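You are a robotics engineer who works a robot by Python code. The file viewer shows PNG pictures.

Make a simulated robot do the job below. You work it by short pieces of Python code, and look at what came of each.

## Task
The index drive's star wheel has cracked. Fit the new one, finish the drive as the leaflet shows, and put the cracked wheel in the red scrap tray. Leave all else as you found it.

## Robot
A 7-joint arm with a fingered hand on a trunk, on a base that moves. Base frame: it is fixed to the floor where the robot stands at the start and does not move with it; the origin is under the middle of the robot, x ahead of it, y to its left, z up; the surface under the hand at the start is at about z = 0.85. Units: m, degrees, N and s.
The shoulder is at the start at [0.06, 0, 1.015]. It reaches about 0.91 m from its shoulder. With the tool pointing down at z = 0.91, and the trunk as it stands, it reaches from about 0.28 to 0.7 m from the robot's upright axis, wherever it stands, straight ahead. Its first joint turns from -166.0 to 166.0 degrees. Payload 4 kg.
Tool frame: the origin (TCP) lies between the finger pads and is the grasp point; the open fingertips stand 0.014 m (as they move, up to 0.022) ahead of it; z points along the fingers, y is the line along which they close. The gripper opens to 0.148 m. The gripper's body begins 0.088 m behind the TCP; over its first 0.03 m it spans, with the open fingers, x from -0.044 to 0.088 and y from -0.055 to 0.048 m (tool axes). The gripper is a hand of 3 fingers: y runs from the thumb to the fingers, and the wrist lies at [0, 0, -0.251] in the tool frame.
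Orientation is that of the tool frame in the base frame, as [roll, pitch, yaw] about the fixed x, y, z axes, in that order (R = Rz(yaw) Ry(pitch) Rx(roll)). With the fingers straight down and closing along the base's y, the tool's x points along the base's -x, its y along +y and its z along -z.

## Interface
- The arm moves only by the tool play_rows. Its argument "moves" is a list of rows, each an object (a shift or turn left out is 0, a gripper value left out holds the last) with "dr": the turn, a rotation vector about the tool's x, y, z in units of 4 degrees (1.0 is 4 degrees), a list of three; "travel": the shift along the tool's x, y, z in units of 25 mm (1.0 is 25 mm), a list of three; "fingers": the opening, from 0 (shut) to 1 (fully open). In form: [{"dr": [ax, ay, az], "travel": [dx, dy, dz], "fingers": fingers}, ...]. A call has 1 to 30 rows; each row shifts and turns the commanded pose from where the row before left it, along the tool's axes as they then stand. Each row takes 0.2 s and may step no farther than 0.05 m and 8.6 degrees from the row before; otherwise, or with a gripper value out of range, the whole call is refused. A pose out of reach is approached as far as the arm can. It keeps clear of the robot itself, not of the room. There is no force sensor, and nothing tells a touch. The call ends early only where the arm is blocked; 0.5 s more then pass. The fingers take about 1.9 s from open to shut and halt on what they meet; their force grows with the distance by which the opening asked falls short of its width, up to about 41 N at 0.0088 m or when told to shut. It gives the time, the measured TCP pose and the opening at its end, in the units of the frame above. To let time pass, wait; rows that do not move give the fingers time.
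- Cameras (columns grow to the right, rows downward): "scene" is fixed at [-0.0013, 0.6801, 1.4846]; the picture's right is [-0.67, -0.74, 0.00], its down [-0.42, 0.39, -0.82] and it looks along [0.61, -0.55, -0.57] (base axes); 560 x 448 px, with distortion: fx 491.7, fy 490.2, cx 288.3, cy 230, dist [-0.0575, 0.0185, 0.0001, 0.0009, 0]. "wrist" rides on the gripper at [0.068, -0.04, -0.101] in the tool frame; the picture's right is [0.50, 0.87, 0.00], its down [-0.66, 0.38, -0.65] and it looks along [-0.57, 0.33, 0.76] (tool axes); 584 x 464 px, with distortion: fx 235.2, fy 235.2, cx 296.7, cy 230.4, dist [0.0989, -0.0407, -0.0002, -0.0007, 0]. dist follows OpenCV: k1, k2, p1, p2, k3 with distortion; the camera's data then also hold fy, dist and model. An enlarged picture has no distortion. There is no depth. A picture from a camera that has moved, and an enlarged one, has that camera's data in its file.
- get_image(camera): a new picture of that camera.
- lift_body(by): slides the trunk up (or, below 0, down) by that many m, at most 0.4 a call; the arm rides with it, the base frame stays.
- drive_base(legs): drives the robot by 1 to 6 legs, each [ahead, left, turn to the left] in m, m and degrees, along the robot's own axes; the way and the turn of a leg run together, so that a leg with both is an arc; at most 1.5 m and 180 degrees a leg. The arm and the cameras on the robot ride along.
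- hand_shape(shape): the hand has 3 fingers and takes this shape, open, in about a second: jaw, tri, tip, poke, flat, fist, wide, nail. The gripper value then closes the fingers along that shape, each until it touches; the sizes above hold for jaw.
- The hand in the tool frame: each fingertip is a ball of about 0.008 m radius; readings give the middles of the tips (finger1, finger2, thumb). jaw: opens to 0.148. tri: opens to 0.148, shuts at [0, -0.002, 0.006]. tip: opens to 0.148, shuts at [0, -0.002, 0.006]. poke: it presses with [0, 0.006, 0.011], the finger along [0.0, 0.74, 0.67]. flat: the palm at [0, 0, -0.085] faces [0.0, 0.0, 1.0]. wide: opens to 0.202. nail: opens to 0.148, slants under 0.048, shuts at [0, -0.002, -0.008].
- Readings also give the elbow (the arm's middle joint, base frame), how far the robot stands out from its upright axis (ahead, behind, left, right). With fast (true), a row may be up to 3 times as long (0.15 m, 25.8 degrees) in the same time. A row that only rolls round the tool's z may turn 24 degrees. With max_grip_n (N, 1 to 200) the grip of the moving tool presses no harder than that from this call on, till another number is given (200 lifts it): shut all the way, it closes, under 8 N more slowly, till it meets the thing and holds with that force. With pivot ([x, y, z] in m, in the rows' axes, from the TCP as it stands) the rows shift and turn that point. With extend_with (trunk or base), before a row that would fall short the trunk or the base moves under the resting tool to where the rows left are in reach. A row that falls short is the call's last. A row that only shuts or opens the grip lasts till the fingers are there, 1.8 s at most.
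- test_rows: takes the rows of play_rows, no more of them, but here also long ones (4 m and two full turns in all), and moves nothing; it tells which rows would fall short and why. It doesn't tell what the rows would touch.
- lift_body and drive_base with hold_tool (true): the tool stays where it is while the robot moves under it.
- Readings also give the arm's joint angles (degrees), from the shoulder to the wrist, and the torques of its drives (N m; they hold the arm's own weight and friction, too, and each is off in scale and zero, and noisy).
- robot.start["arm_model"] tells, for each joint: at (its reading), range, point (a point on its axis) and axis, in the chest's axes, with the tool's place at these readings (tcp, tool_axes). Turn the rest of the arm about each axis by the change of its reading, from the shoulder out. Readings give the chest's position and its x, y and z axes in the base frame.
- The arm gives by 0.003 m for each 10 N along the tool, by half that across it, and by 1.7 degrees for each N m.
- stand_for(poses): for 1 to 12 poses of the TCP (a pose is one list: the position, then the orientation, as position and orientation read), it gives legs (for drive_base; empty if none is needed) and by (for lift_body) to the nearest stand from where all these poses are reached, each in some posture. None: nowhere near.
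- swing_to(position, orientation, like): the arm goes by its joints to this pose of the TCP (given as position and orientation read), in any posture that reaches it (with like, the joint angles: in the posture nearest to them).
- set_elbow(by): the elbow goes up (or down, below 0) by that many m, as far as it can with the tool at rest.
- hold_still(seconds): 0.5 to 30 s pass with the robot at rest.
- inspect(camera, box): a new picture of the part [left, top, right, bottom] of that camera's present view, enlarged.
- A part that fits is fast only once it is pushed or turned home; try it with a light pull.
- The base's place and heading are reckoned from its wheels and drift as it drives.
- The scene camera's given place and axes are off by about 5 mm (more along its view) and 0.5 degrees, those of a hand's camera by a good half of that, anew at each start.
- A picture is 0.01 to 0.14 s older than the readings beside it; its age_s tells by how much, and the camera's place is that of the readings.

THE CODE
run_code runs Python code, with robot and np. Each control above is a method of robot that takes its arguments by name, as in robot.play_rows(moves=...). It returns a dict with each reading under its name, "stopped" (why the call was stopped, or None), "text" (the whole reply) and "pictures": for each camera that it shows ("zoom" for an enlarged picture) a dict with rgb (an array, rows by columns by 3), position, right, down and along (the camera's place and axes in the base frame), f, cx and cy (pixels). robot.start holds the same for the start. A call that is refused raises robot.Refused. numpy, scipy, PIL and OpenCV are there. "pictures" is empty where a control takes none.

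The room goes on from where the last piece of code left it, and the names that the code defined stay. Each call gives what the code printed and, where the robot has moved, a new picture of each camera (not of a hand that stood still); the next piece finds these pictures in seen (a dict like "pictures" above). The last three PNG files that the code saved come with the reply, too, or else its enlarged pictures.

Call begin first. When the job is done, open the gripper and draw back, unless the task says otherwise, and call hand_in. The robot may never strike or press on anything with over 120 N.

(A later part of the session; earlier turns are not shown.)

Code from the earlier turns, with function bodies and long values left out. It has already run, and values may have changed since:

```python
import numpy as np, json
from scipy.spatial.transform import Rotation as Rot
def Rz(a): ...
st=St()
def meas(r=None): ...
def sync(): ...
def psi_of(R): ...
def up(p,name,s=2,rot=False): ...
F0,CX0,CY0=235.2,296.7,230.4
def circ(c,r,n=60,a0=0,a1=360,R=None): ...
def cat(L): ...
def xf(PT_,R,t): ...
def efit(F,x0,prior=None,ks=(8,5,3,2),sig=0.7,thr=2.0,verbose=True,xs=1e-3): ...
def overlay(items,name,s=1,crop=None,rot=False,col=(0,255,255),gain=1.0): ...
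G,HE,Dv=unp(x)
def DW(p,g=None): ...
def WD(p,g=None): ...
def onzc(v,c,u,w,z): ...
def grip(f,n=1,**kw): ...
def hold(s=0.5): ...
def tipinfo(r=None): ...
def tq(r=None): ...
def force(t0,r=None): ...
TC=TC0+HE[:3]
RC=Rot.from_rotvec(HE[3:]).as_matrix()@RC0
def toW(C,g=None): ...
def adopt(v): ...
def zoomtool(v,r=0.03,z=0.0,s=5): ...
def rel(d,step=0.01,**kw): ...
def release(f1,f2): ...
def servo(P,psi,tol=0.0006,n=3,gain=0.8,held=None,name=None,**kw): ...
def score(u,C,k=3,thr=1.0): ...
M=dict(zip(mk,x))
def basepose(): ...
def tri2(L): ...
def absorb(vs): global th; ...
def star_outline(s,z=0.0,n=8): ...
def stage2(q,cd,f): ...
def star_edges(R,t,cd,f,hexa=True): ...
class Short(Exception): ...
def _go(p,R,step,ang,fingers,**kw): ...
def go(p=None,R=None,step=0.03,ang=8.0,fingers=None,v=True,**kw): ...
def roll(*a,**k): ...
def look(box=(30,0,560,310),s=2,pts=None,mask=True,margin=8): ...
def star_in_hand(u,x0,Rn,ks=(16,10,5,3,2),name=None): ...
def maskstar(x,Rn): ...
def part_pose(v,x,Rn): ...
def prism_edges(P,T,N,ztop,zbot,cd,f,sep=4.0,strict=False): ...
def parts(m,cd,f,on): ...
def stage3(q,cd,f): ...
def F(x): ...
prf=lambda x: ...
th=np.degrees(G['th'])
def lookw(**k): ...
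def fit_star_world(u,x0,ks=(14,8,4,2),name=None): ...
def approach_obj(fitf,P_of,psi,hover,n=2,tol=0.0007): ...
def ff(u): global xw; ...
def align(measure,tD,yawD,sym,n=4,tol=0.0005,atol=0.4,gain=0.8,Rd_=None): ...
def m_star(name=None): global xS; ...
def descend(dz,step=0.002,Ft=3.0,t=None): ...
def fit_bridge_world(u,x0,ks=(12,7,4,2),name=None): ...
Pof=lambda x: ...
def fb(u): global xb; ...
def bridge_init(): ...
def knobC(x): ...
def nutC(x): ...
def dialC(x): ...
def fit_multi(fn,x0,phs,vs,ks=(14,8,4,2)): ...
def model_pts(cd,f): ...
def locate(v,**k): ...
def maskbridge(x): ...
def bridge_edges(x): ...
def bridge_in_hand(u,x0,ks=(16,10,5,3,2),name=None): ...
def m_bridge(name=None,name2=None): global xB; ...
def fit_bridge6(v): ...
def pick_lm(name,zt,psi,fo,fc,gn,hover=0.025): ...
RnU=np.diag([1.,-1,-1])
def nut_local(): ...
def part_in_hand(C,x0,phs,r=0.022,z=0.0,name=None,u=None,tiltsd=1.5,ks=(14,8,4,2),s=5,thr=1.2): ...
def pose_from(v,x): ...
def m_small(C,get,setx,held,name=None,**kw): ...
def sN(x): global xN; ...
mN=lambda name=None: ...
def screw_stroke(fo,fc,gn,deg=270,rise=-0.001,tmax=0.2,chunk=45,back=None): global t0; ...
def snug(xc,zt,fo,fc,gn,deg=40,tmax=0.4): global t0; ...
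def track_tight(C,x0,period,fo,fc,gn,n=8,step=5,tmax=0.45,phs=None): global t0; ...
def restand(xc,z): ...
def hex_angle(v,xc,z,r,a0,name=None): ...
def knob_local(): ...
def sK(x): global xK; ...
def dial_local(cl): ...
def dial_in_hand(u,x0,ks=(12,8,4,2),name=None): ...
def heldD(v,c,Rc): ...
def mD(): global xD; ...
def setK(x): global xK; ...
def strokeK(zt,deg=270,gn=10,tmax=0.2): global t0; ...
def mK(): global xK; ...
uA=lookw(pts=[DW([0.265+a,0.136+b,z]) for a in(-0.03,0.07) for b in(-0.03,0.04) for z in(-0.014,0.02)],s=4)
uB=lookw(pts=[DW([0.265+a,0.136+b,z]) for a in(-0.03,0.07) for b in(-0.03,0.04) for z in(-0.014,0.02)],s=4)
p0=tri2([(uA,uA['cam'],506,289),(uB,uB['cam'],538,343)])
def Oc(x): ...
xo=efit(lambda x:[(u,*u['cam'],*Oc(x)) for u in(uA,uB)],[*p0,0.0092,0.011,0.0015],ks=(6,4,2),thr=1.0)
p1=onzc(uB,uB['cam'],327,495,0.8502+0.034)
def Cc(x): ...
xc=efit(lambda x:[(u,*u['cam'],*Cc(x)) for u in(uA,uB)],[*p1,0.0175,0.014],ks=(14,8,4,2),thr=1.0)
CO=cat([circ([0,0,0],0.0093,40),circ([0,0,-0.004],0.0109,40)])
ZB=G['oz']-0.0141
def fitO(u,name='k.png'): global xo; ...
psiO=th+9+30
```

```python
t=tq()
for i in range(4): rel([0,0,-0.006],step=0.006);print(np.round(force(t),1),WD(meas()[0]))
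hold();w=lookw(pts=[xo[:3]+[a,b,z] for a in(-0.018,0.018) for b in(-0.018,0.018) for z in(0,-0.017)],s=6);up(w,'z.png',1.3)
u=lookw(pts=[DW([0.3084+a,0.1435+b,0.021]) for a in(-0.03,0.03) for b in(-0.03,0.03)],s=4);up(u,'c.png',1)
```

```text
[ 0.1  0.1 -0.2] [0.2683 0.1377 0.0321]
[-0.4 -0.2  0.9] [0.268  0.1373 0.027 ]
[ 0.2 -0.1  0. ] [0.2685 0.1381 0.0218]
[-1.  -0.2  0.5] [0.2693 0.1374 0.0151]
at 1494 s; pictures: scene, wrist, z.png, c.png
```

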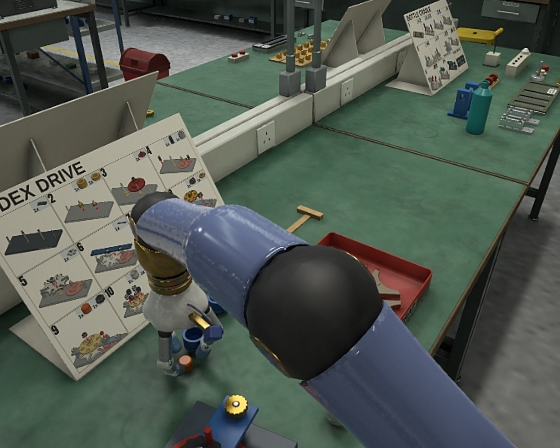

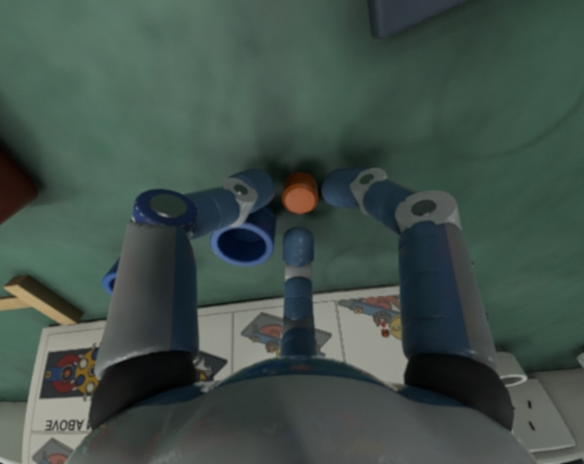

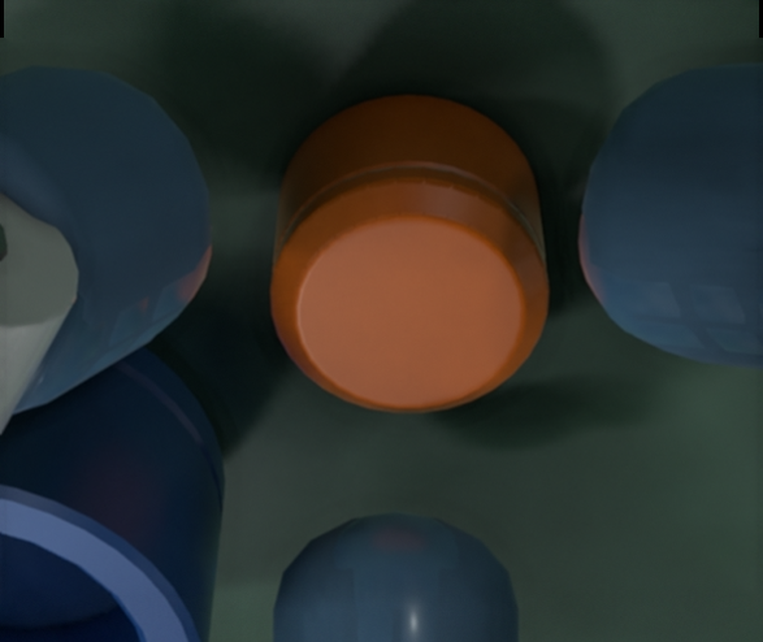

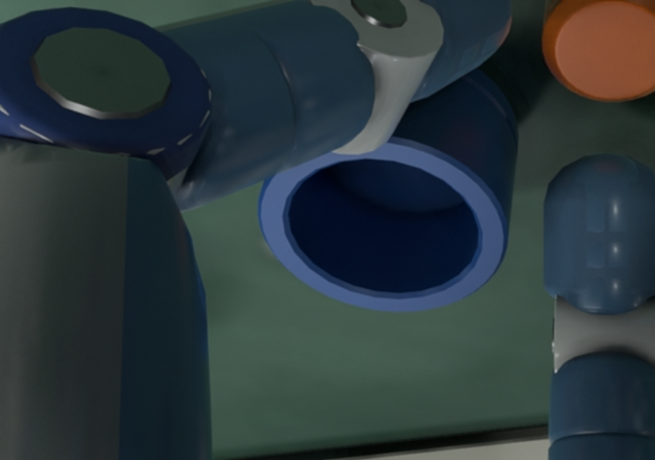

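```python
az=psi_of(w['Rm'])+210
def Oc(x): 
    return cat([circ([x[0],x[1],ZB+x[2]],x[3],40),circ([x[0],x[1],ZB+0.0005],0.011,16,az-60,az+60),circ([x[0],x[1],ZB+x[2]-x[4]],0.011,24,az+70,az+130),circ([x[0],x[1],ZB+x[2]-x[4]],0.011,24,az-130,az-70)])
p0=onzc(w,w['cam'],411/1.3,312/1.3,ZB+0.017)
xx=efit(lambda x:[(w,*w['cam'],*Oc(x))],[*p0[:2],0.017,0.009,0.004],lambda x:[(x[4]-0.004)/0.0005],ks=(8,4,2),thr=1.0);print(WD([*xx[:2],0]),xx[2:]*1e3,efit.sd*1e3)
overlay([(w,*w['cam'],Oc(xx)[0])],'k.png',1.3,gain=1.5)
```

```text
edges 76/104, med |r| 0.42 px
[ 0.2682  0.1362 -0.8643] [17.3032  8.5571  2.8193] [0.0424 0.0146 0.0712 0.0153 0.0685]
at 1494 s; pictures: k.png
```

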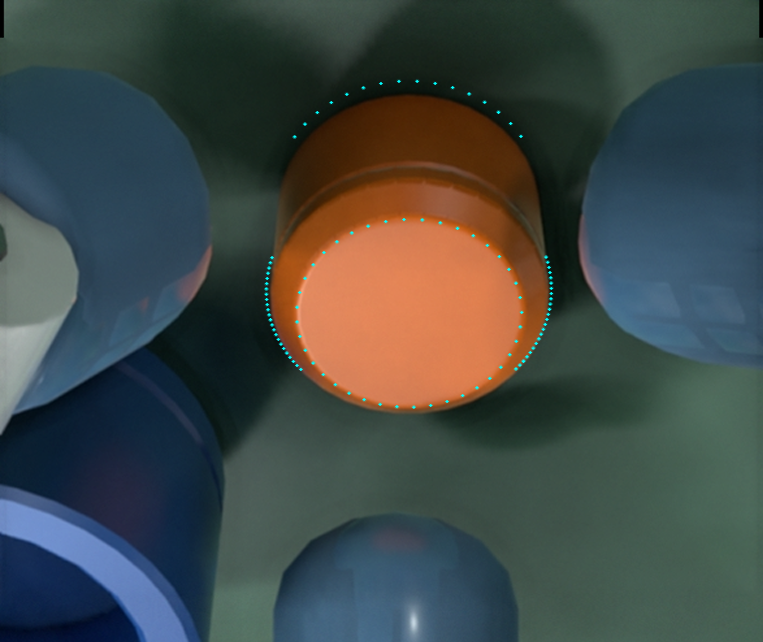

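```python
def Oc(x): 
    return cat([circ([x[0],x[1],ZB+x[2]],x[3],40),circ([x[0],x[1],ZB+0.0005],x[5],30,az-60,az+60),circ([x[0],x[1],ZB+x[2]-x[4]],x[5],12,az+70,az+130),circ([x[0],x[1],ZB+x[2]-x[4]],x[5],12,az-130,az-70)])
p0=onzc(w,w['cam'],411/1.3,312/1.3,ZB+0.0158)
xx=efit(lambda x:[(w,*w['cam'],*Oc(x))],[*p0[:2],0.0158,0.0087,0.003,0.0107],lambda x:[(x[4]-0.003)/0.0005],ks=(8,6,4,2),thr=1.0);print(WD([*xx[:2],0]),xx[2:]*1e3,efit.sd*1e3)
overlay([(w,*w['cam'],Oc(xx)[0])],'k.png',1.3,gain=1.5);print(WD(w['pm']))
```

```text
edges 84/94, med |r| 0.27 px
[ 0.2686  0.1372 -0.8643] [15.6688  8.6767  2.1784 10.902 ] [0.0721 0.0147 0.1126 0.0181 0.1554 0.0603]
[0.2693 0.1375 0.0153]
at 1494 s; pictures: k.png
```

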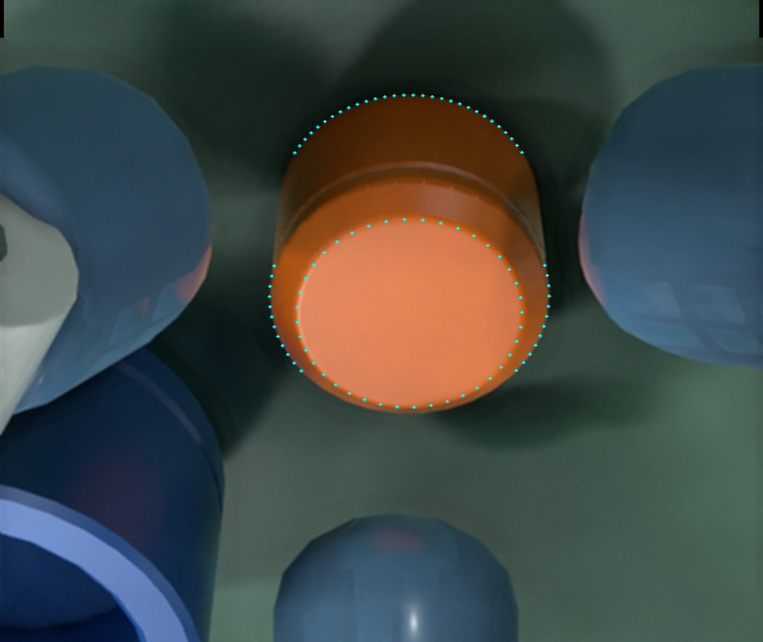

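```python
def COa(az): return cat([circ([0,0,0],0.00868,40),circ([0,0,-0.0152],0.0109,20,az-55,az+55),circ([0,0,-0.0022],0.0109,10,az+70,az+130),circ([0,0,-0.0022],0.0109,10,az-130,az-70)])
xo=np.r_[xx[:2],ZB+0.0157]
def fitO(u,name='k.png'):
    global xo
    w=lookw(pts=[xo[:3]+[a,b,z] for a in(-0.016,0.016) for b in(-0.016,0.016) for z in(0,-0.016)],s=6);C=COa(psi_of(w['Rm'])+210)
    F=lambda x:[(w,*w['cam'],*xf(C,np.eye(3),np.array(x[:3])))]
    xo=efit(F,xo[:3],lambda x:[(x[2]-ZB-0.0157)/0.0005],ks=(14,8,4,2),thr=1.0)
    overlay([(w,*w['cam'],F(xo)[0][3])],name,1.3,gain=1.5);print('cap',WD(xo));return xo
sync();go([xo[0],xo[1],ZB+0.021],psiO,step=0.004,v=False)
x,u=approach_obj(fitO,lambda x:np.r_[x[:2],x[2]],psiO,0.0,n=3)
print(WD(meas()[0]))
t=tq();grip(0.17);hold();grip(0,max_grip_n=5);hold();print(tipinfo(),np.round(force(t),1))
CO=COa(210)
xOh=part_in_hand(CO,[0,0,0,0,0,0],[None],name='h.png',tiltsd=3,r=0.016,z=0.004)
```

```text
edges 74/80, med |r| 0.25 px
cap [0.2683 0.1363 0.0014]
err [ 0.1 -0.3 -5.5]
edges 33/80, med |r| 0.58 px
cap [0.2684 0.1381 0.0009]
err [-0.  -0.8 -0.9]
edges 69/80, med |r| 0.28 px
cap [0.2672 0.1373 0.0031]
err [-0.3  0.9  0.3]
edges 69/80, med |r| 0.25 px
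cap [0.2692 0.1385 0.0017]
err [-0.4 -0.6  0.7]
[0.2688 0.139  0.001 ]
w 0.0261 r [16.7 14.5 19.2] z [4.5 3.8 5.3] [-0.  -0.1  0.1]
in hand [-0.08 -2.01  1.85] [0.1 1.3 5.9] score 8
at 1501 s; pictures: scene, wrist, k.png, h.png
```

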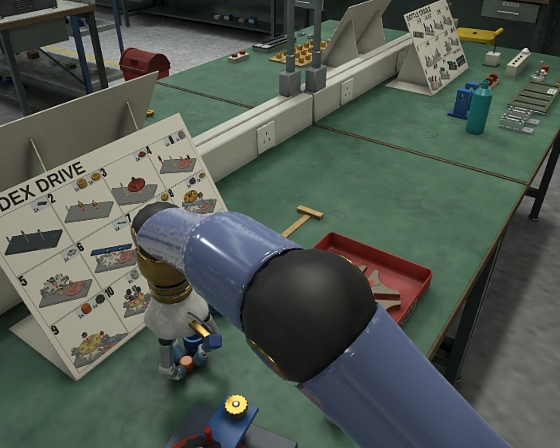

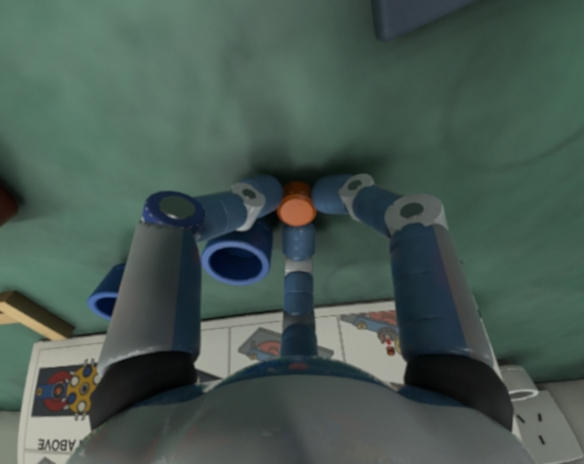

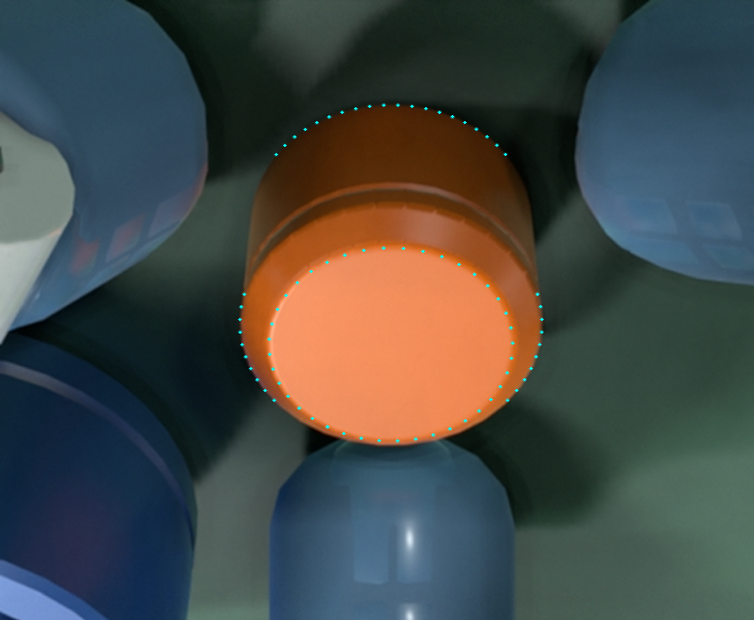

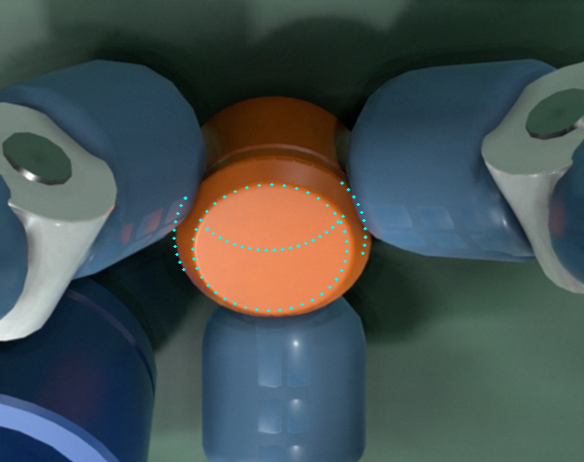

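```python
CO=COa(30.5)
xOh=part_in_hand(CO,[0,-0.002,0,0,0,0],[None],name='h0.png',tiltsd=3,r=0.016,z=0.004)
for i in range(4): rel([0,0,0.004],step=0.004)
hold();print(tipinfo())
xOh=part_in_hand(CO,xOh,[None],name='h.png',tiltsd=3,r=0.016,z=0.004)
```

```text
in hand [ 1.63 -2.74 -0.95] [-1.6  0.7  1.6] score 23
w 0.0261 r [16.7 15.6 19.2] z [4.5 3.8 5.3]
in hand [ 1.37 -2.67 -0.7 ] [-1.4  0.6 -1.6] score 22
at 1504 s; pictures: scene, wrist, h0.png, h.png
```

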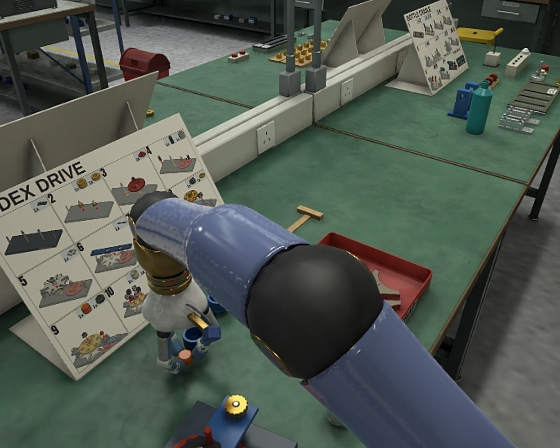

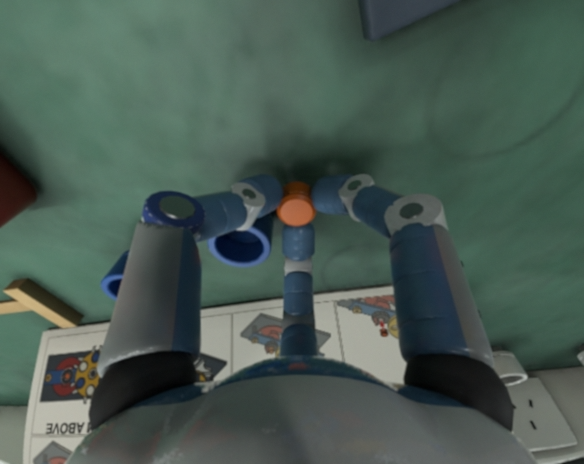

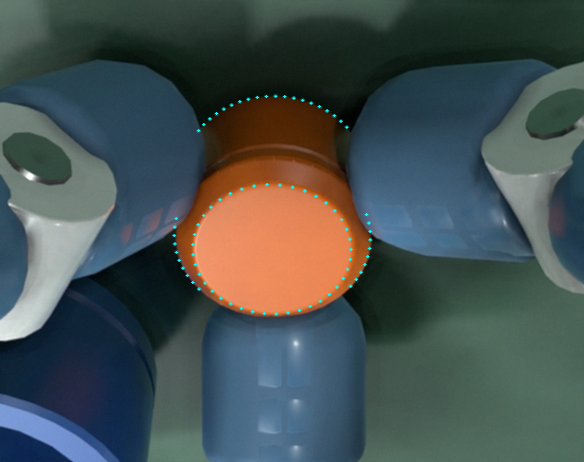

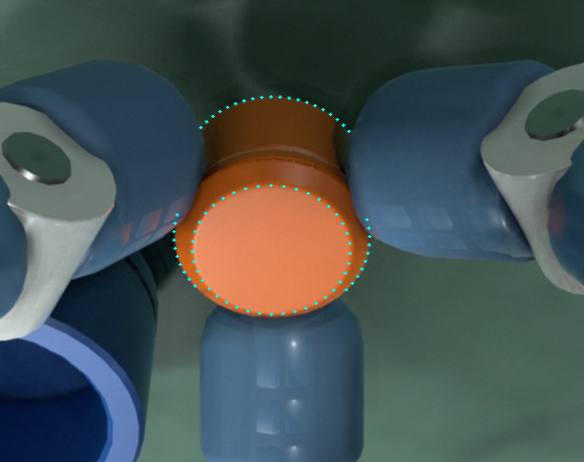

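```python
print({k:(np.round(v_,4)) for k,v_ in M.items() if 'k' in k.lower() or 'h' in k.lower()})
go(st.p+[0,0,0.03],step=0.008,v=False);go([st.p[0],st.p[1],1.0],step=0.02,v=False)
P=DW([G['xO'],0,0]);go([P[0],P[1],1.0],th+26,step=0.02,v=False);go([P[0],P[1],G['oz']+0.12],step=0.008)
def setO(x):
    global xOh; xOh=x
mO=m_small(CO,lambda:xOh*[1,1,1,1,1,0],setO,(0.016,-0.018,0.003),name='loc.png',tiltsd=2,r=0.016,z=0.004)
v,R_,t_=align(mO,[G['xO'],0,0.118],0,None,n=3,atol=1.0)
```

```text
{}
t 1509.7 p [0.2968 0.5461 0.9836] psi -41.4 z [-0.01    0.0018 -0.9999] err mm [-3.5  0.3 -0.6] w 0.0263 stop None
in hand [ 0.67 -2.12  0.09] [-1.4 -0.3  1.8] score 23
part err mm (drive axes) [-0.05  5.4  -2.42] deg [-0.03 -0.76  0.  ]
in hand [ 1.1  -2.39 -0.6 ] [-1.8 -0.2  2.1] score 20
part err mm (drive axes) [-0.13  0.51 -0.82] deg [-0.27 -0.83  0.  ]
in hand [ 1.19 -2.43 -0.74] [ -1.7  -0.2 -12.8] score 16
part err mm (drive axes) [ 0.43 -0.36 -0.72] deg [-0.23 -0.81  0.  ]
at 1512 s; pictures: scene, wrist, loc.png
```

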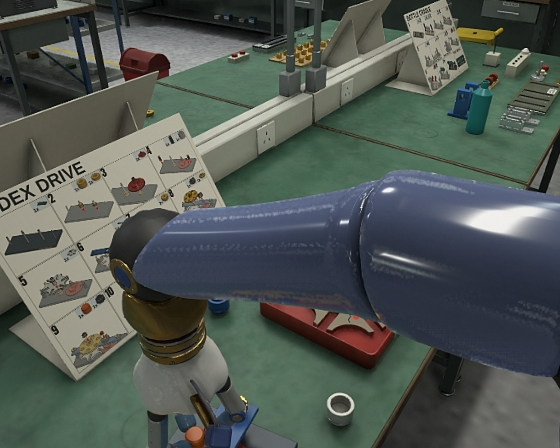

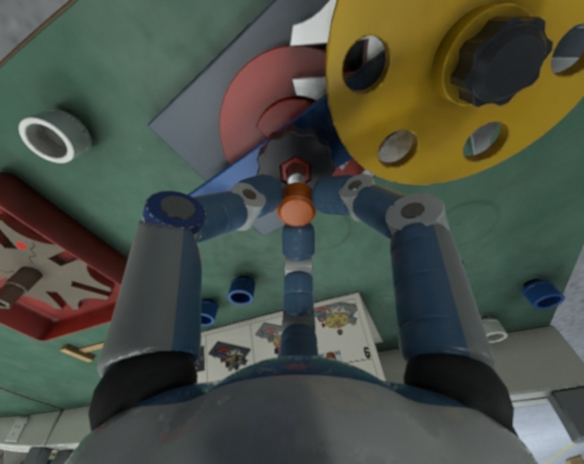

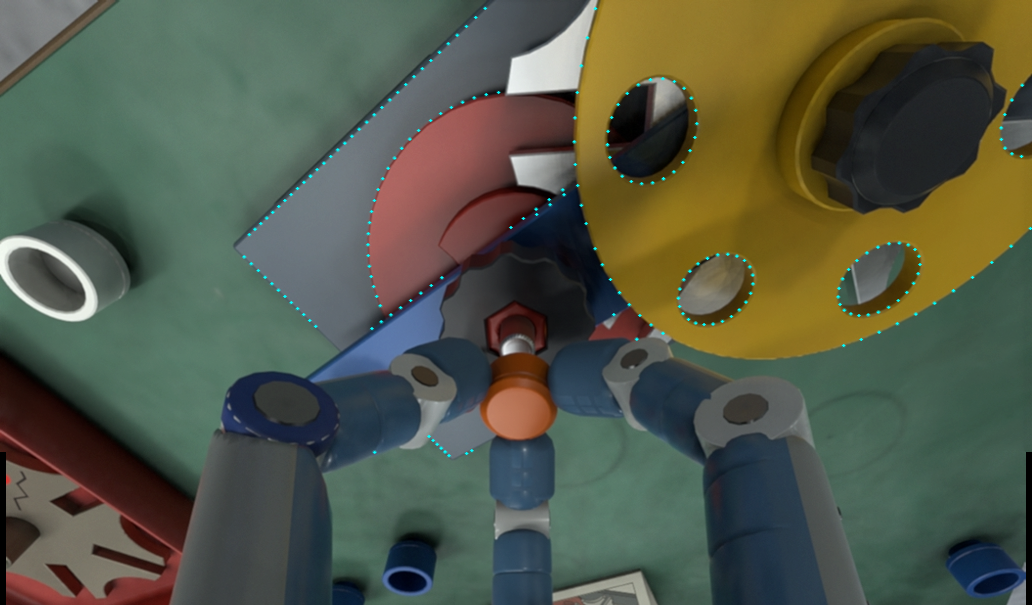

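```python
u=zoomtool(v,0.022,-0.03,s=6);overlay([(u,*u['cam'],toW(circ([G['xO'],0,G['zD']],G['rD'],30))[0])],'z0.png',1.2,gain=1.3)
rel([0,0,-0.015],step=0.005)
v,R_,t_=align(mO,[G['xO'],0,0.103],0,None,n=5,atol=1.0,tol=0.0004)
xOh=part_in_hand(CO,xOh*[1,1,1,1,1,0],[None],name='h.png',tiltsd=2,r=0.02,z=0.008,s=6)
```

```text
in hand [ 4.07 -3.09 -5.52] [  0.6   0.2 -24. ] score 7
part err mm (drive axes) [ 1.68  0.54 -5.58] deg [ 0.72 -0.17 -0.  ]
in hand [ 4.35 -2.9  -6.07] [2.1 1.2 5.1] score 11
part err mm (drive axes) [ 2.08  0.64 -1.61] deg [ 1.15  0.6  -0.  ]
in hand [ 2.69 -2.38 -2.26] [-0.8  1.7 -1.6] score 12
part err mm (drive axes) [-0.23 -1.06  3.67] deg [-0.16  0.14 -0.  ]
in hand [ 2.17 -2.47 -2.24] [ 0.4 -1.1 28.5] score 7
part err mm (drive axes) [-1.13 -0.42 -0.01] deg [ 0.94 -0.79  0.  ]
in hand [ 5.69 -4.83 -6.96] [ -1.1  -0.2 -24.2] score 8
part err mm (drive axes) [ 2.13  3.41 -4.32] deg [-1.18  0.15 -0.  ]
in hand [ 4.54 -4.08 -5.24] [-2.6  1.9  3.2] score 17
at 1518 s; pictures: scene, wrist, z0.png, loc.png, h.png
```

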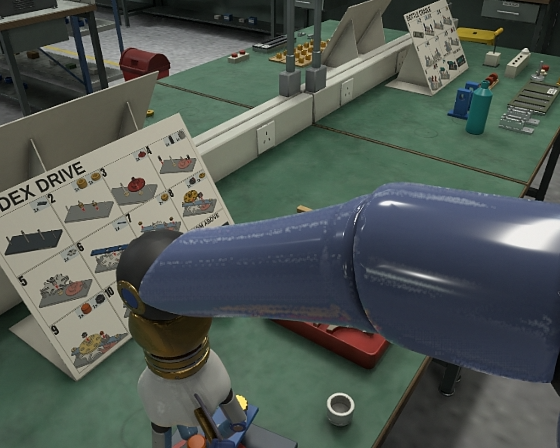

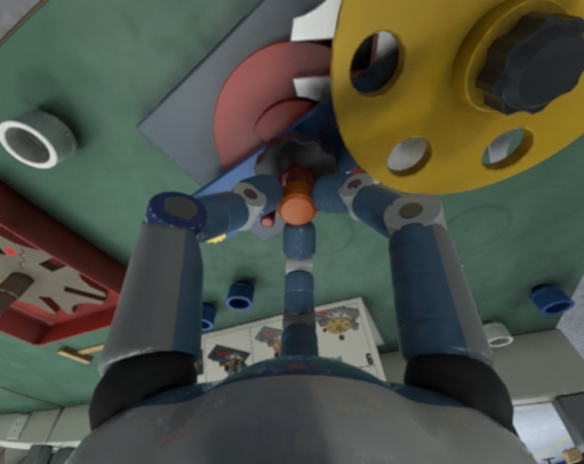

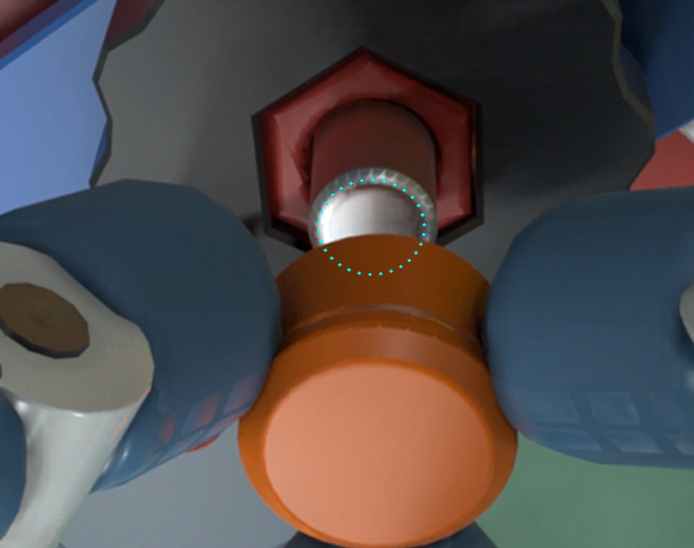

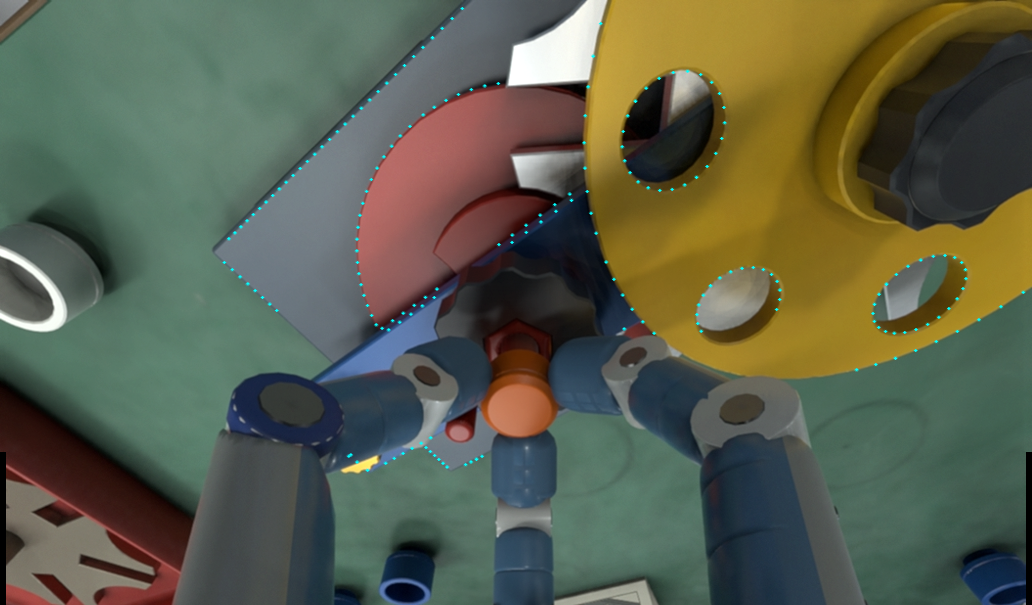

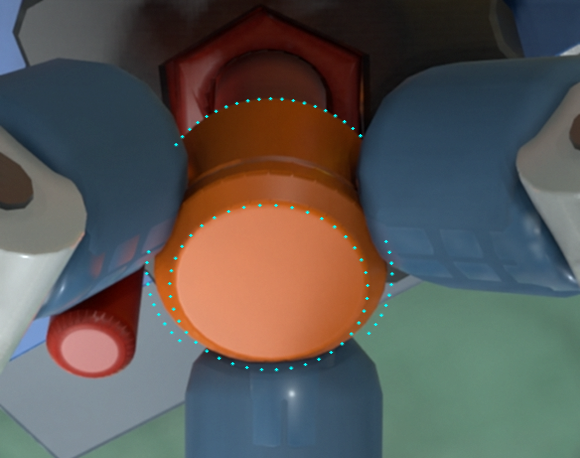

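```python
def inhand(C,x0,zsd=0.0003,tsd=1.0,r=0.018,z=0.006,s=6,ks=(8,4,2),thr=1.2,name=None,u=None):
    if u is None:
        P=np.array([[a*r,b*r,z] for a in(-1,1) for b in(-1,1)]);uv=(P-TC)@RC;uv=uv[:,:2]/uv[:,2:]*F0+[CX0,CY0]
        u=look(box=(uv[:,0].min(),uv[:,1].min(),uv[:,0].max(),uv[:,1].max()),s=s)
    u2=dict(u);u2['cam']=(TC,RC);x0=np.array(x0,float)
    fn=lambda x:xf(C,RnU@Rot.from_rotvec([x[3],x[4],0]).as_matrix(),np.array(x[:3]))
    x=efit(lambda x:[(u2,TC,RC,*fn(x))],x0[:5],lambda x:np.r_[3*(x[2]-x0[2])/zsd,x[3:5]/np.radians(tsd)],ks=ks,verbose=False,thr=thr)
    print('in hand',np.round(x[:3]*1e3,2),np.round(np.degrees(x[3:]),1),'score',round(score(u2,fn(x),3,thr)))
    if name: overlay([(u2,TC,RC,fn(x)[0])],name,1.2,gain=1.4)
    return np.r_[x,0]
xO0=np.array([0.0013,-0.0026,-0.0007,-0.02,0.005,0])
xOh=inhand(CO,xO0,name='h.png');v=locate(look(),held=(0.016,-0.018,0.003));print(WD(pose_from(v,xOh)[1]),WD(v['p']),tipinfo())
```

```text
in hand [ 2.2  -2.4  -0.66] [-0.4  1. ] score 19
edges 190/494, med |r| 0.44 px
seen-read [-0.5  0.2 -0.3] [ 0.08  0.13 -0.18] sd [0.1  0.06 0.1 ] | seen-cmd [-0.02 -0.01 -0.01] [ 0.   -0.01 -0.  ]
[0.1103 0.0004 0.1011] [0.1113 0.0035 0.1005] w 0.0235 r [16.9 15.2 18.7] z [5.2 4.7 5.1]
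at 1518 s; pictures: h.png
```

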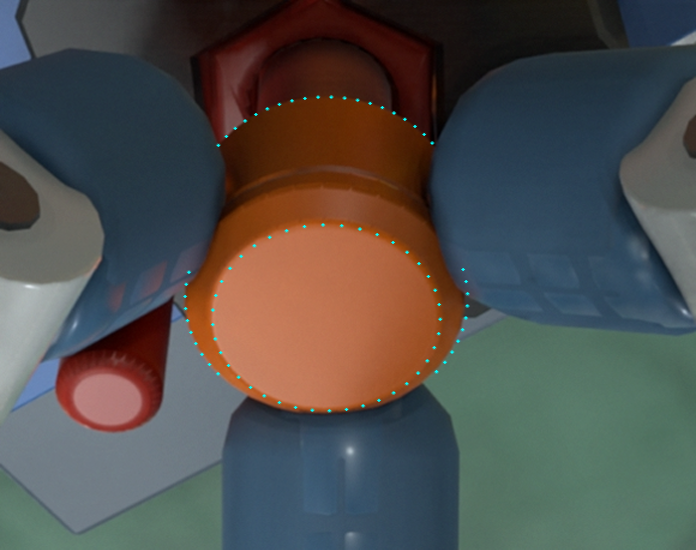

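```python
adopt(v)
ok=descend(0.008,step=0.001,Ft=4);print(ok)
hold();xOh=inhand(CO,xOh,name='h.png',zsd=0.001);v=locate(look(),held=(0.016,-0.018,0.003));print(WD(pose_from(v,xOh)[1]),WD(v['p']),tipinfo())
```

```text
0.9628 [0.3042 0.5449 0.9624] [-1.4  0.2  2.5] 0.0248
   0.9618 [0.3039 0.545  0.9621] [ 0.3 -0.2  1.5] 0.0251
   0.9608 [0.3039 0.5457 0.9612] [-1.9  0.2  4. ] 0.0255
   0.9598 [0.3048 0.545  0.9604] [-0.1 -0.2  3.5] 0.0259
   0.9588 [0.3051 0.5448 0.9599] [-0.7  0.4  4.2] 0.0263
False
in hand [ 2.33 -2.16 -1.04] [ 0.7 -4. ] score 24
edges 186/490, med |r| 0.41 px
seen-read [ 0.6 -0.4 -0.4] [ 0.04  0.12 -0.22] sd [0.09 0.06 0.09] | seen-cmd [-0.24 -0.98 -0.39] [ 0.03  0.06 -0.03]
[0.111  0.     0.0951] [0.1121 0.003  0.0941] w 0.0243 r [18.2 15.1 19.2] z [4.8 3.8 4.9]
at 1522 s; pictures: scene, wrist, h.png
```

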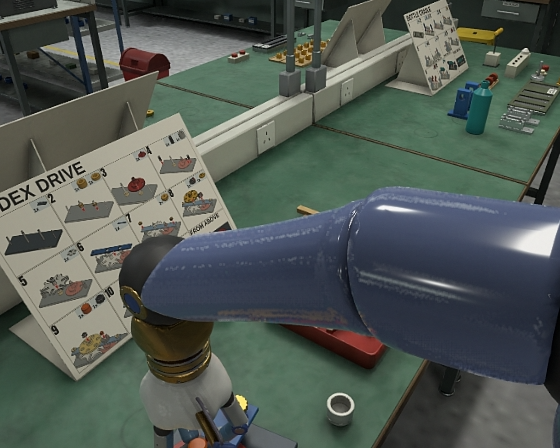

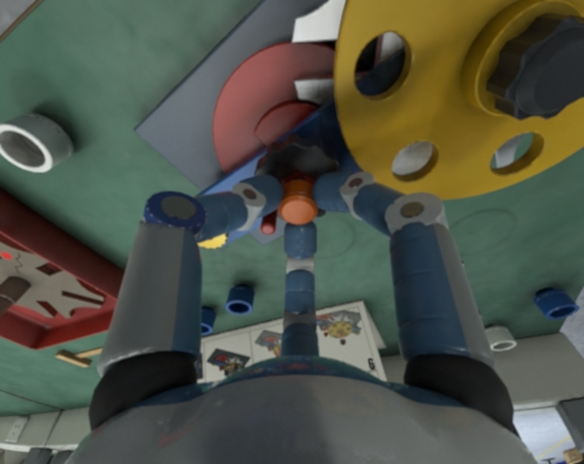

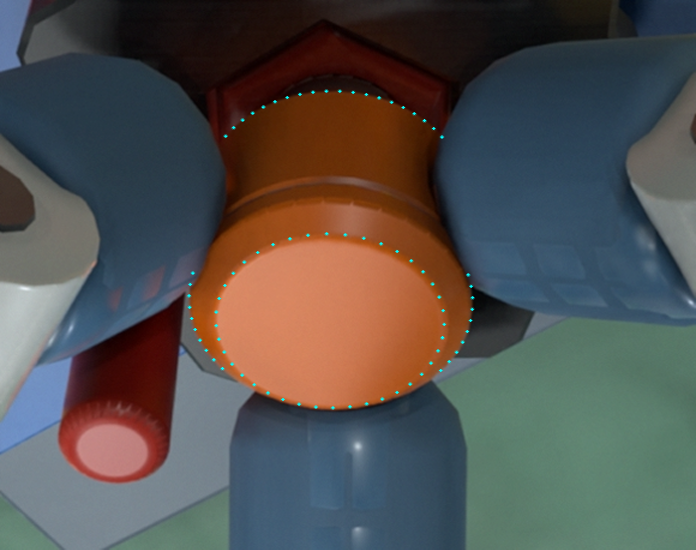

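```python
def COt(az): return cat([circ([0,0,0],0.00868,60),circ([0,0,-0.0152],0.0109,24,az-50,az+50)])
for z0 in(-0.001,-0.002,-0.003,-0.004):
    x=xOh.copy();x[:3]+=(z0-x[2])*(TC-x[:3])/(TC[2]-x[2]);x[4]=np.radians(-6);x[3]=np.radians(-2)
    x=inhand(COt(30.5),x,zsd=0.01,tsd=20,ks=(5,3,2),name='h.png',thr=0.8);R_,t_=pose_from(v,x);print(WD(t_),WD(t_-0.0157*R_[:,2]),R_[:,2]@Rz(th))
r=robot.inspect(camera='scene',box=[160,400,260,448])
```

```text
in hand [ 2.33 -2.2  -1.1 ] [ 0.6 -4.3] score 29
[ 0.111  -0.      0.0951] [ 0.1101 -0.0005  0.0795] [0.0559 0.0293 0.998 ]
in hand [ 2.35 -2.21 -1.14] [ 0.5 -4.3] score 29
[ 0.111  -0.      0.0952] [ 0.1101 -0.0005  0.0795] [0.0556 0.0283 0.9981]
in hand [ 2.31 -2.2  -1.07] [ 0.5 -4.3] score 28
[ 0.111  -0.      0.0951] [ 0.1101 -0.0005  0.0794] [0.0568 0.0283 0.998 ]
in hand [ 4.71 -3.23 -5.02] [-1.8 -5.3] score 19
[ 0.1093 -0.002   0.099 ] [ 0.1079 -0.002   0.0834] [ 0.0907 -0.0003  0.9959]
at 1522 s; pictures: h.png
```

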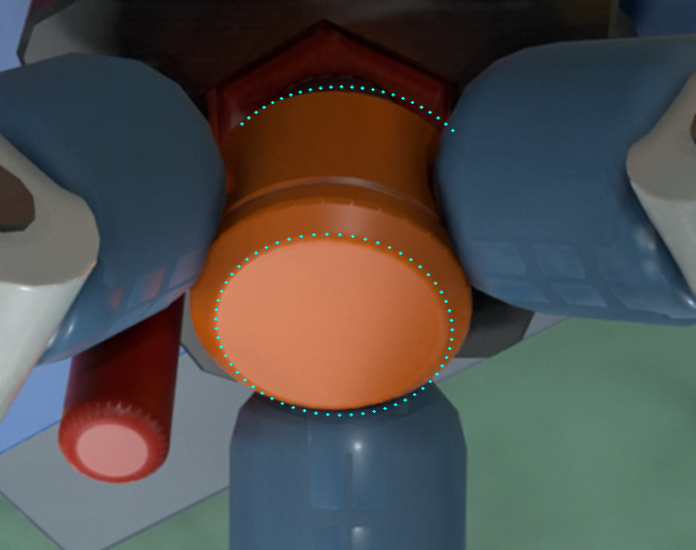

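```python
xOh=inhand(COt(30.5),xOh,zsd=0.003,tsd=10,ks=(5,3,2),thr=0.8)
def mO2():
    global xOh
    hold();xOh=inhand(COt(30.5),xOh,zsd=0.003,tsd=10,ks=(8,5,3,2),thr=0.8,name='h.png');v=locate(look(),held=(0.016,-0.018,0.003),pr=False)
    R_,t_=pose_from(v,xOh);print('top',WD(t_),'bottom',WD(t_-0.0157*R_[:,2]),'axis',R_[:,2]@Rz(th),'tcp',WD(v['p']),np.round(force(descend.t),1),tipinfo());return v
rel(Rz(th)@[-0.001,-0.0006,0]);mO2()
for i in range(3):
    rel([0,0,-0.0015]);v=mO2()
    if force(descend.t)[2]>9: break
```

```text
in hand [ 2.33 -2.2  -1.1 ] [ 0.6 -4.3] score 28
in hand [ 1.73 -2.41 -1.62] [ 1.6 -3.6] score 24
top [ 0.1106 -0.0004  0.0957] bottom [ 0.11  -0.001  0.08 ] axis [0.0367 0.04   0.9985] tcp [0.1111 0.0026 0.0941] [-0.9 -0.6 -0.1] w 0.0240 r [16.4 16.2 19.2] z [4.8 5.1 4.9]
in hand [ 0.71 -2.39 -0.46] [-1.1 -5.5] score 28
top [0.111  0.0012 0.0931] bottom [0.1097 0.001  0.0774] axis [0.0844 0.0085 0.9964] tcp [0.1106 0.0036 0.0927] [-0.4 -0.8 -0.8] w 0.0242 r [16.4 14.9 19.2] z [4.8 3.4 4.9]
in hand [ 0.97 -2.49 -0.65] [ 0.2 -5.8] score 25
top [0.111  0.0004 0.0916] bottom [ 0.1097 -0.0002  0.076 ] axis [0.0813 0.037  0.996 ] tcp [0.1108 0.0031 0.091 ] [-2.4 -0.4 -0.5] w 0.0254 r [16.6 14.9 19.2] z [4.8 4.1 4.9]
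in hand [ 0.95 -2.59 -0.63] [-0.8 -5. ] score 32
top [0.1109 0.0001 0.0906] bottom [ 0.1097 -0.0001  0.0749] axis [0.0766 0.0134 0.997 ] tcp [0.1107 0.0028 0.09  ] [-1.7 -0.6  0.6] w 0.0247 r [18.1 15.9 19.2] z [5.1 5.1 4.9]
at 1526 s; pictures: scene, wrist, h.png
```

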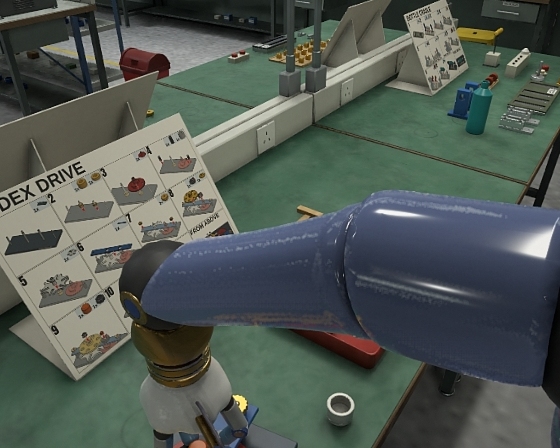

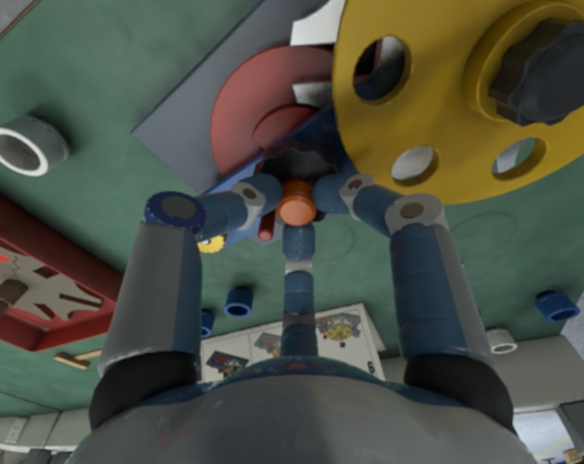

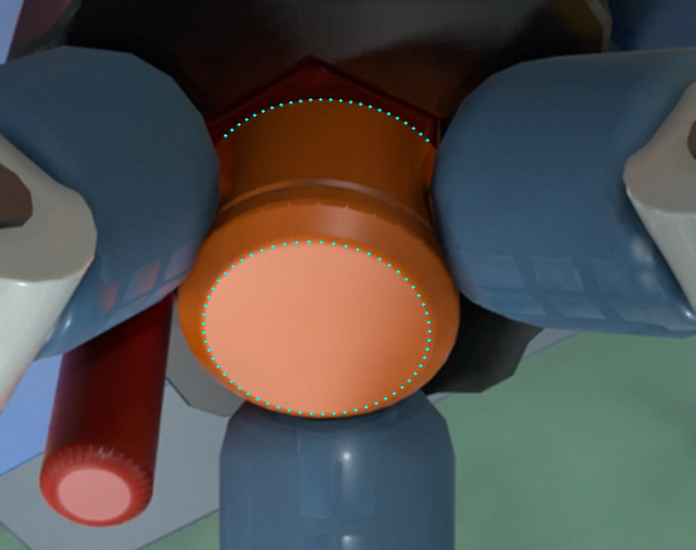

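```python
rel(Rz(th)@[-0.0008,0,0])
for i in range(6):
    rel([0,0,-0.001]);v=mO2()
    if force(descend.t)[2]>7: break
```

```text
in hand [ 1.7  -2.69 -2.45] [-2.1 -4.9] score 20
top [ 0.1097 -0.0009  0.0911] bottom [ 0.1084 -0.0008  0.0755] axis [ 0.0841 -0.0063  0.9964] tcp [0.1101 0.0023 0.0887] [-0.5 -1.8  0.2] w 0.0235 r [16.9 15.7 19.2] z [4.7 4.8 4.9]
in hand [ 1.25 -2.24 -1.12] [-0.1 -3.9] score 27
top [ 0.1105 -0.0001  0.0887] bottom [ 0.1096 -0.0003  0.0731] axis [0.0533 0.0169 0.9984] tcp [0.1106 0.0025 0.0876] [-1.3 -0.4  0. ] w 0.0236 r [17.2 15.7 19.2] z [5.  4.8 4.9]
in hand [ 0.83 -2.13 -1.17] [-0.8 -3.8] score 20
top [0.1106 0.     0.0883] bottom [ 0.1097 -0.0001  0.0726] axis [0.0567 0.0045 0.9984] tcp [0.1105 0.0023 0.0871] [-0.6 -0.4  1.2] w 0.0245 r [16.7 15.7 17.2] z [3.8 4.8 4.8]
in hand [ 0.98 -1.95 -1.52] [-0.4 -2.6] score 25
top [0.1105 0.     0.0882] bottom [ 0.11   -0.      0.0725] axis [0.0359 0.0021 0.9994] tcp [0.1106 0.0022 0.0867] [-0.4 -0.4  2.1] w 0.0244 r [18.  15.7 17.2] z [3.9 4.8 4.8]
in hand [ 0.85 -1.76 -1.89] [-0.2 -1.5] score 23
top [0.1104 0.     0.0881] bottom [0.1102 0.0001 0.0724] axis [ 0.0171 -0.004   0.9998] tcp [0.1105 0.002  0.0863] [-0.5 -0.7  3.9] w 0.0243 r [16.6 15.7 17.2] z [4.4 4.8 4.8]
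in hand [-0.14 -1.63 -0.82] [-3.8 -2.1] score 18
top [0.1113 0.0003 0.0865] bottom [0.1104 0.0012 0.0708] axis [ 0.0547 -0.0555  0.997 ] tcp [0.1104 0.0018 0.0857] [-0.5 -0.6  6.5] w 0.0241 r [16.6 15.7 17.3] z [4.4 4.8 4.1]
at 1533 s; pictures: scene, wrist, h.png
```

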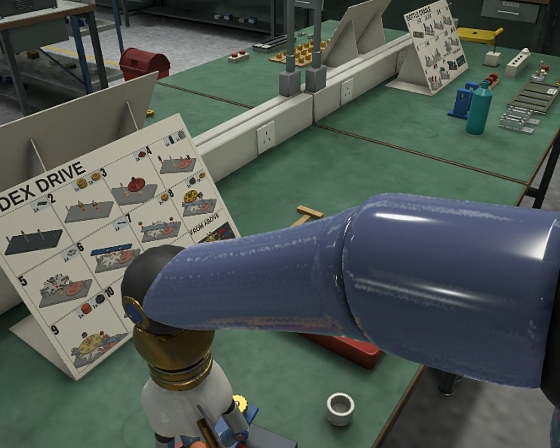

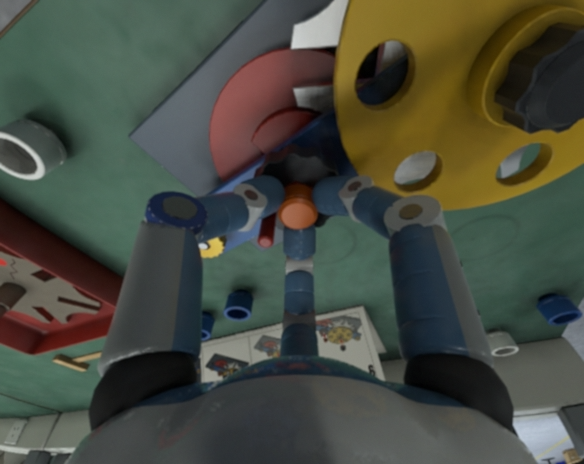

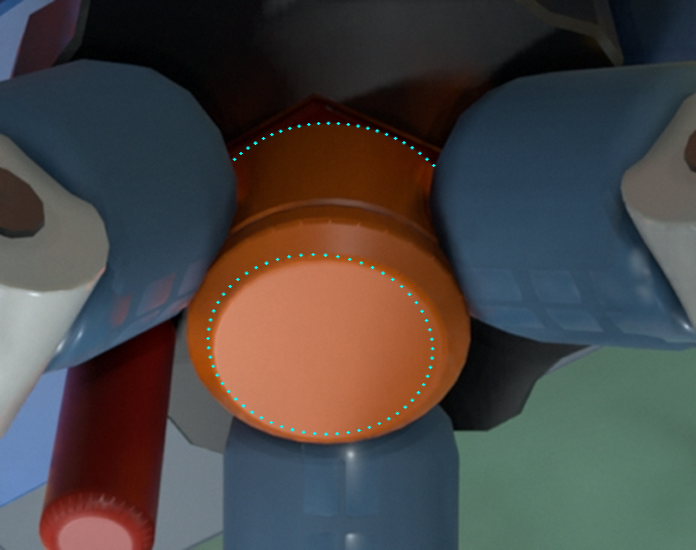

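```python
rel([0,0,0.0015]);release(0.15,0.2)
go(st.p+[0,0,0.022],step=0.006,v=False)
v=servo(DW([G['xO'],0,0.109]),th+30,n=3)
def capz(v,name='k.png'):
    w=zoomtool(v,0.016,DW([0,0,0.082])[2]-v['p'][2],s=6);C=COa(psi_of(v['R'])+210)
    F=lambda x:[(w,*w['cam'],*xf(C,np.eye(3),np.array(x[:3])))]
    p0=DW([G['xO'],0,0.088])
    x=efit(F,p0,lambda x:(x[:2]-p0[:2])/0.0002,ks=(10,6,4,2),thr=0.8)
    overlay([(w,*w['cam'],F(x)[0][3])],name,1.3,gain=1.5);print('cap top',WD(x));return x
capz(v,'k0.png')
grip(0.06);hold();grip(0.0,max_grip_n=4);hold();print(tipinfo())
t=tq();rel([0,0,-0.003],step=0.003);t=tq()
for i in range(14):
    rel([0,0,-0.001]);F=force(t);print(WD(st.p),WD(meas()[0]),np.round(F,1),tipinfo())
    if F[2]>16: break
hold();r=robot.get_image(camera='wrist');up(r['pictures']['wrist'],'w.png',1.5)
go(DW([G['xO'],0,0.109]),step=0.004,v=False);grip(0.2);hold();v=locate(look(),pr=False);capz(v)
```

```text
servo err mm [-1.71 -0.73  0.44] deg [0.15 0.89 3.98]
servo err mm [-0.44  0.32  0.62] deg [ 0.25 -0.2   0.31]
servo err mm [-1.06 -0.35  1.06] deg [-0.14  0.18 -0.14]
edges 55/80, med |r| 0.41 px
cap top [ 0.11   -0.0001  0.0883]
w 0.0000 r [7.4 6.6 7.8] z [5.7 6.4 7. ]
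[0.1104 0.0011 0.1039] [0.1104 0.0007 0.1043] [-0.6 -0.1  3.1] w 0.0000 r [7.4 6.6 7.8] z [5.7 6.4 7. ]
[0.1104 0.0011 0.1029] [0.1105 0.0011 0.1038] [0.3 0.  7.7] w 0.0000 r [7.4 6.9 7.8] z [5.7 6.7 7. ]
[0.1104 0.0011 0.1019] [0.1105 0.0011 0.1038] [0.8 0.2 6. ] w 0.0000 r [7.4 6.9 7.8] z [5.7 6.7 7. ]
[0.1104 0.0011 0.1009] [0.1091 0.0026 0.1042] [-0.8 -0.1 11. ] w 0.0000 r [7.4 6.9 7.8] z [5.7 6.7 7. ]
[0.1104 0.0011 0.0999] [0.1091 0.0026 0.1042] [ 0.2 -0.1  9.3] w 0.0000 r [7.4 6.9 7.8] z [5.7 6.7 7. ]
[0.1104 0.0011 0.0989] [0.1091 0.0026 0.1042] [-0.3  0.1 13.2] w 0.0000 r [7.4 6.9 7.8] z [5.7 6.7 7. ]
[0.1104 0.0012 0.0979] [0.1091 0.0026 0.104 ] [ 2.7 -1.2 16.5] w 0.0000 r [7.4 6.9 7.8] z [5.7 6.7 7. ]
edges 63/80, med |r| 0.38 px
cap top [ 0.1099 -0.0002  0.0886]
at 1549 s; pictures: scene, wrist, k0.png, w.png, k.png
```

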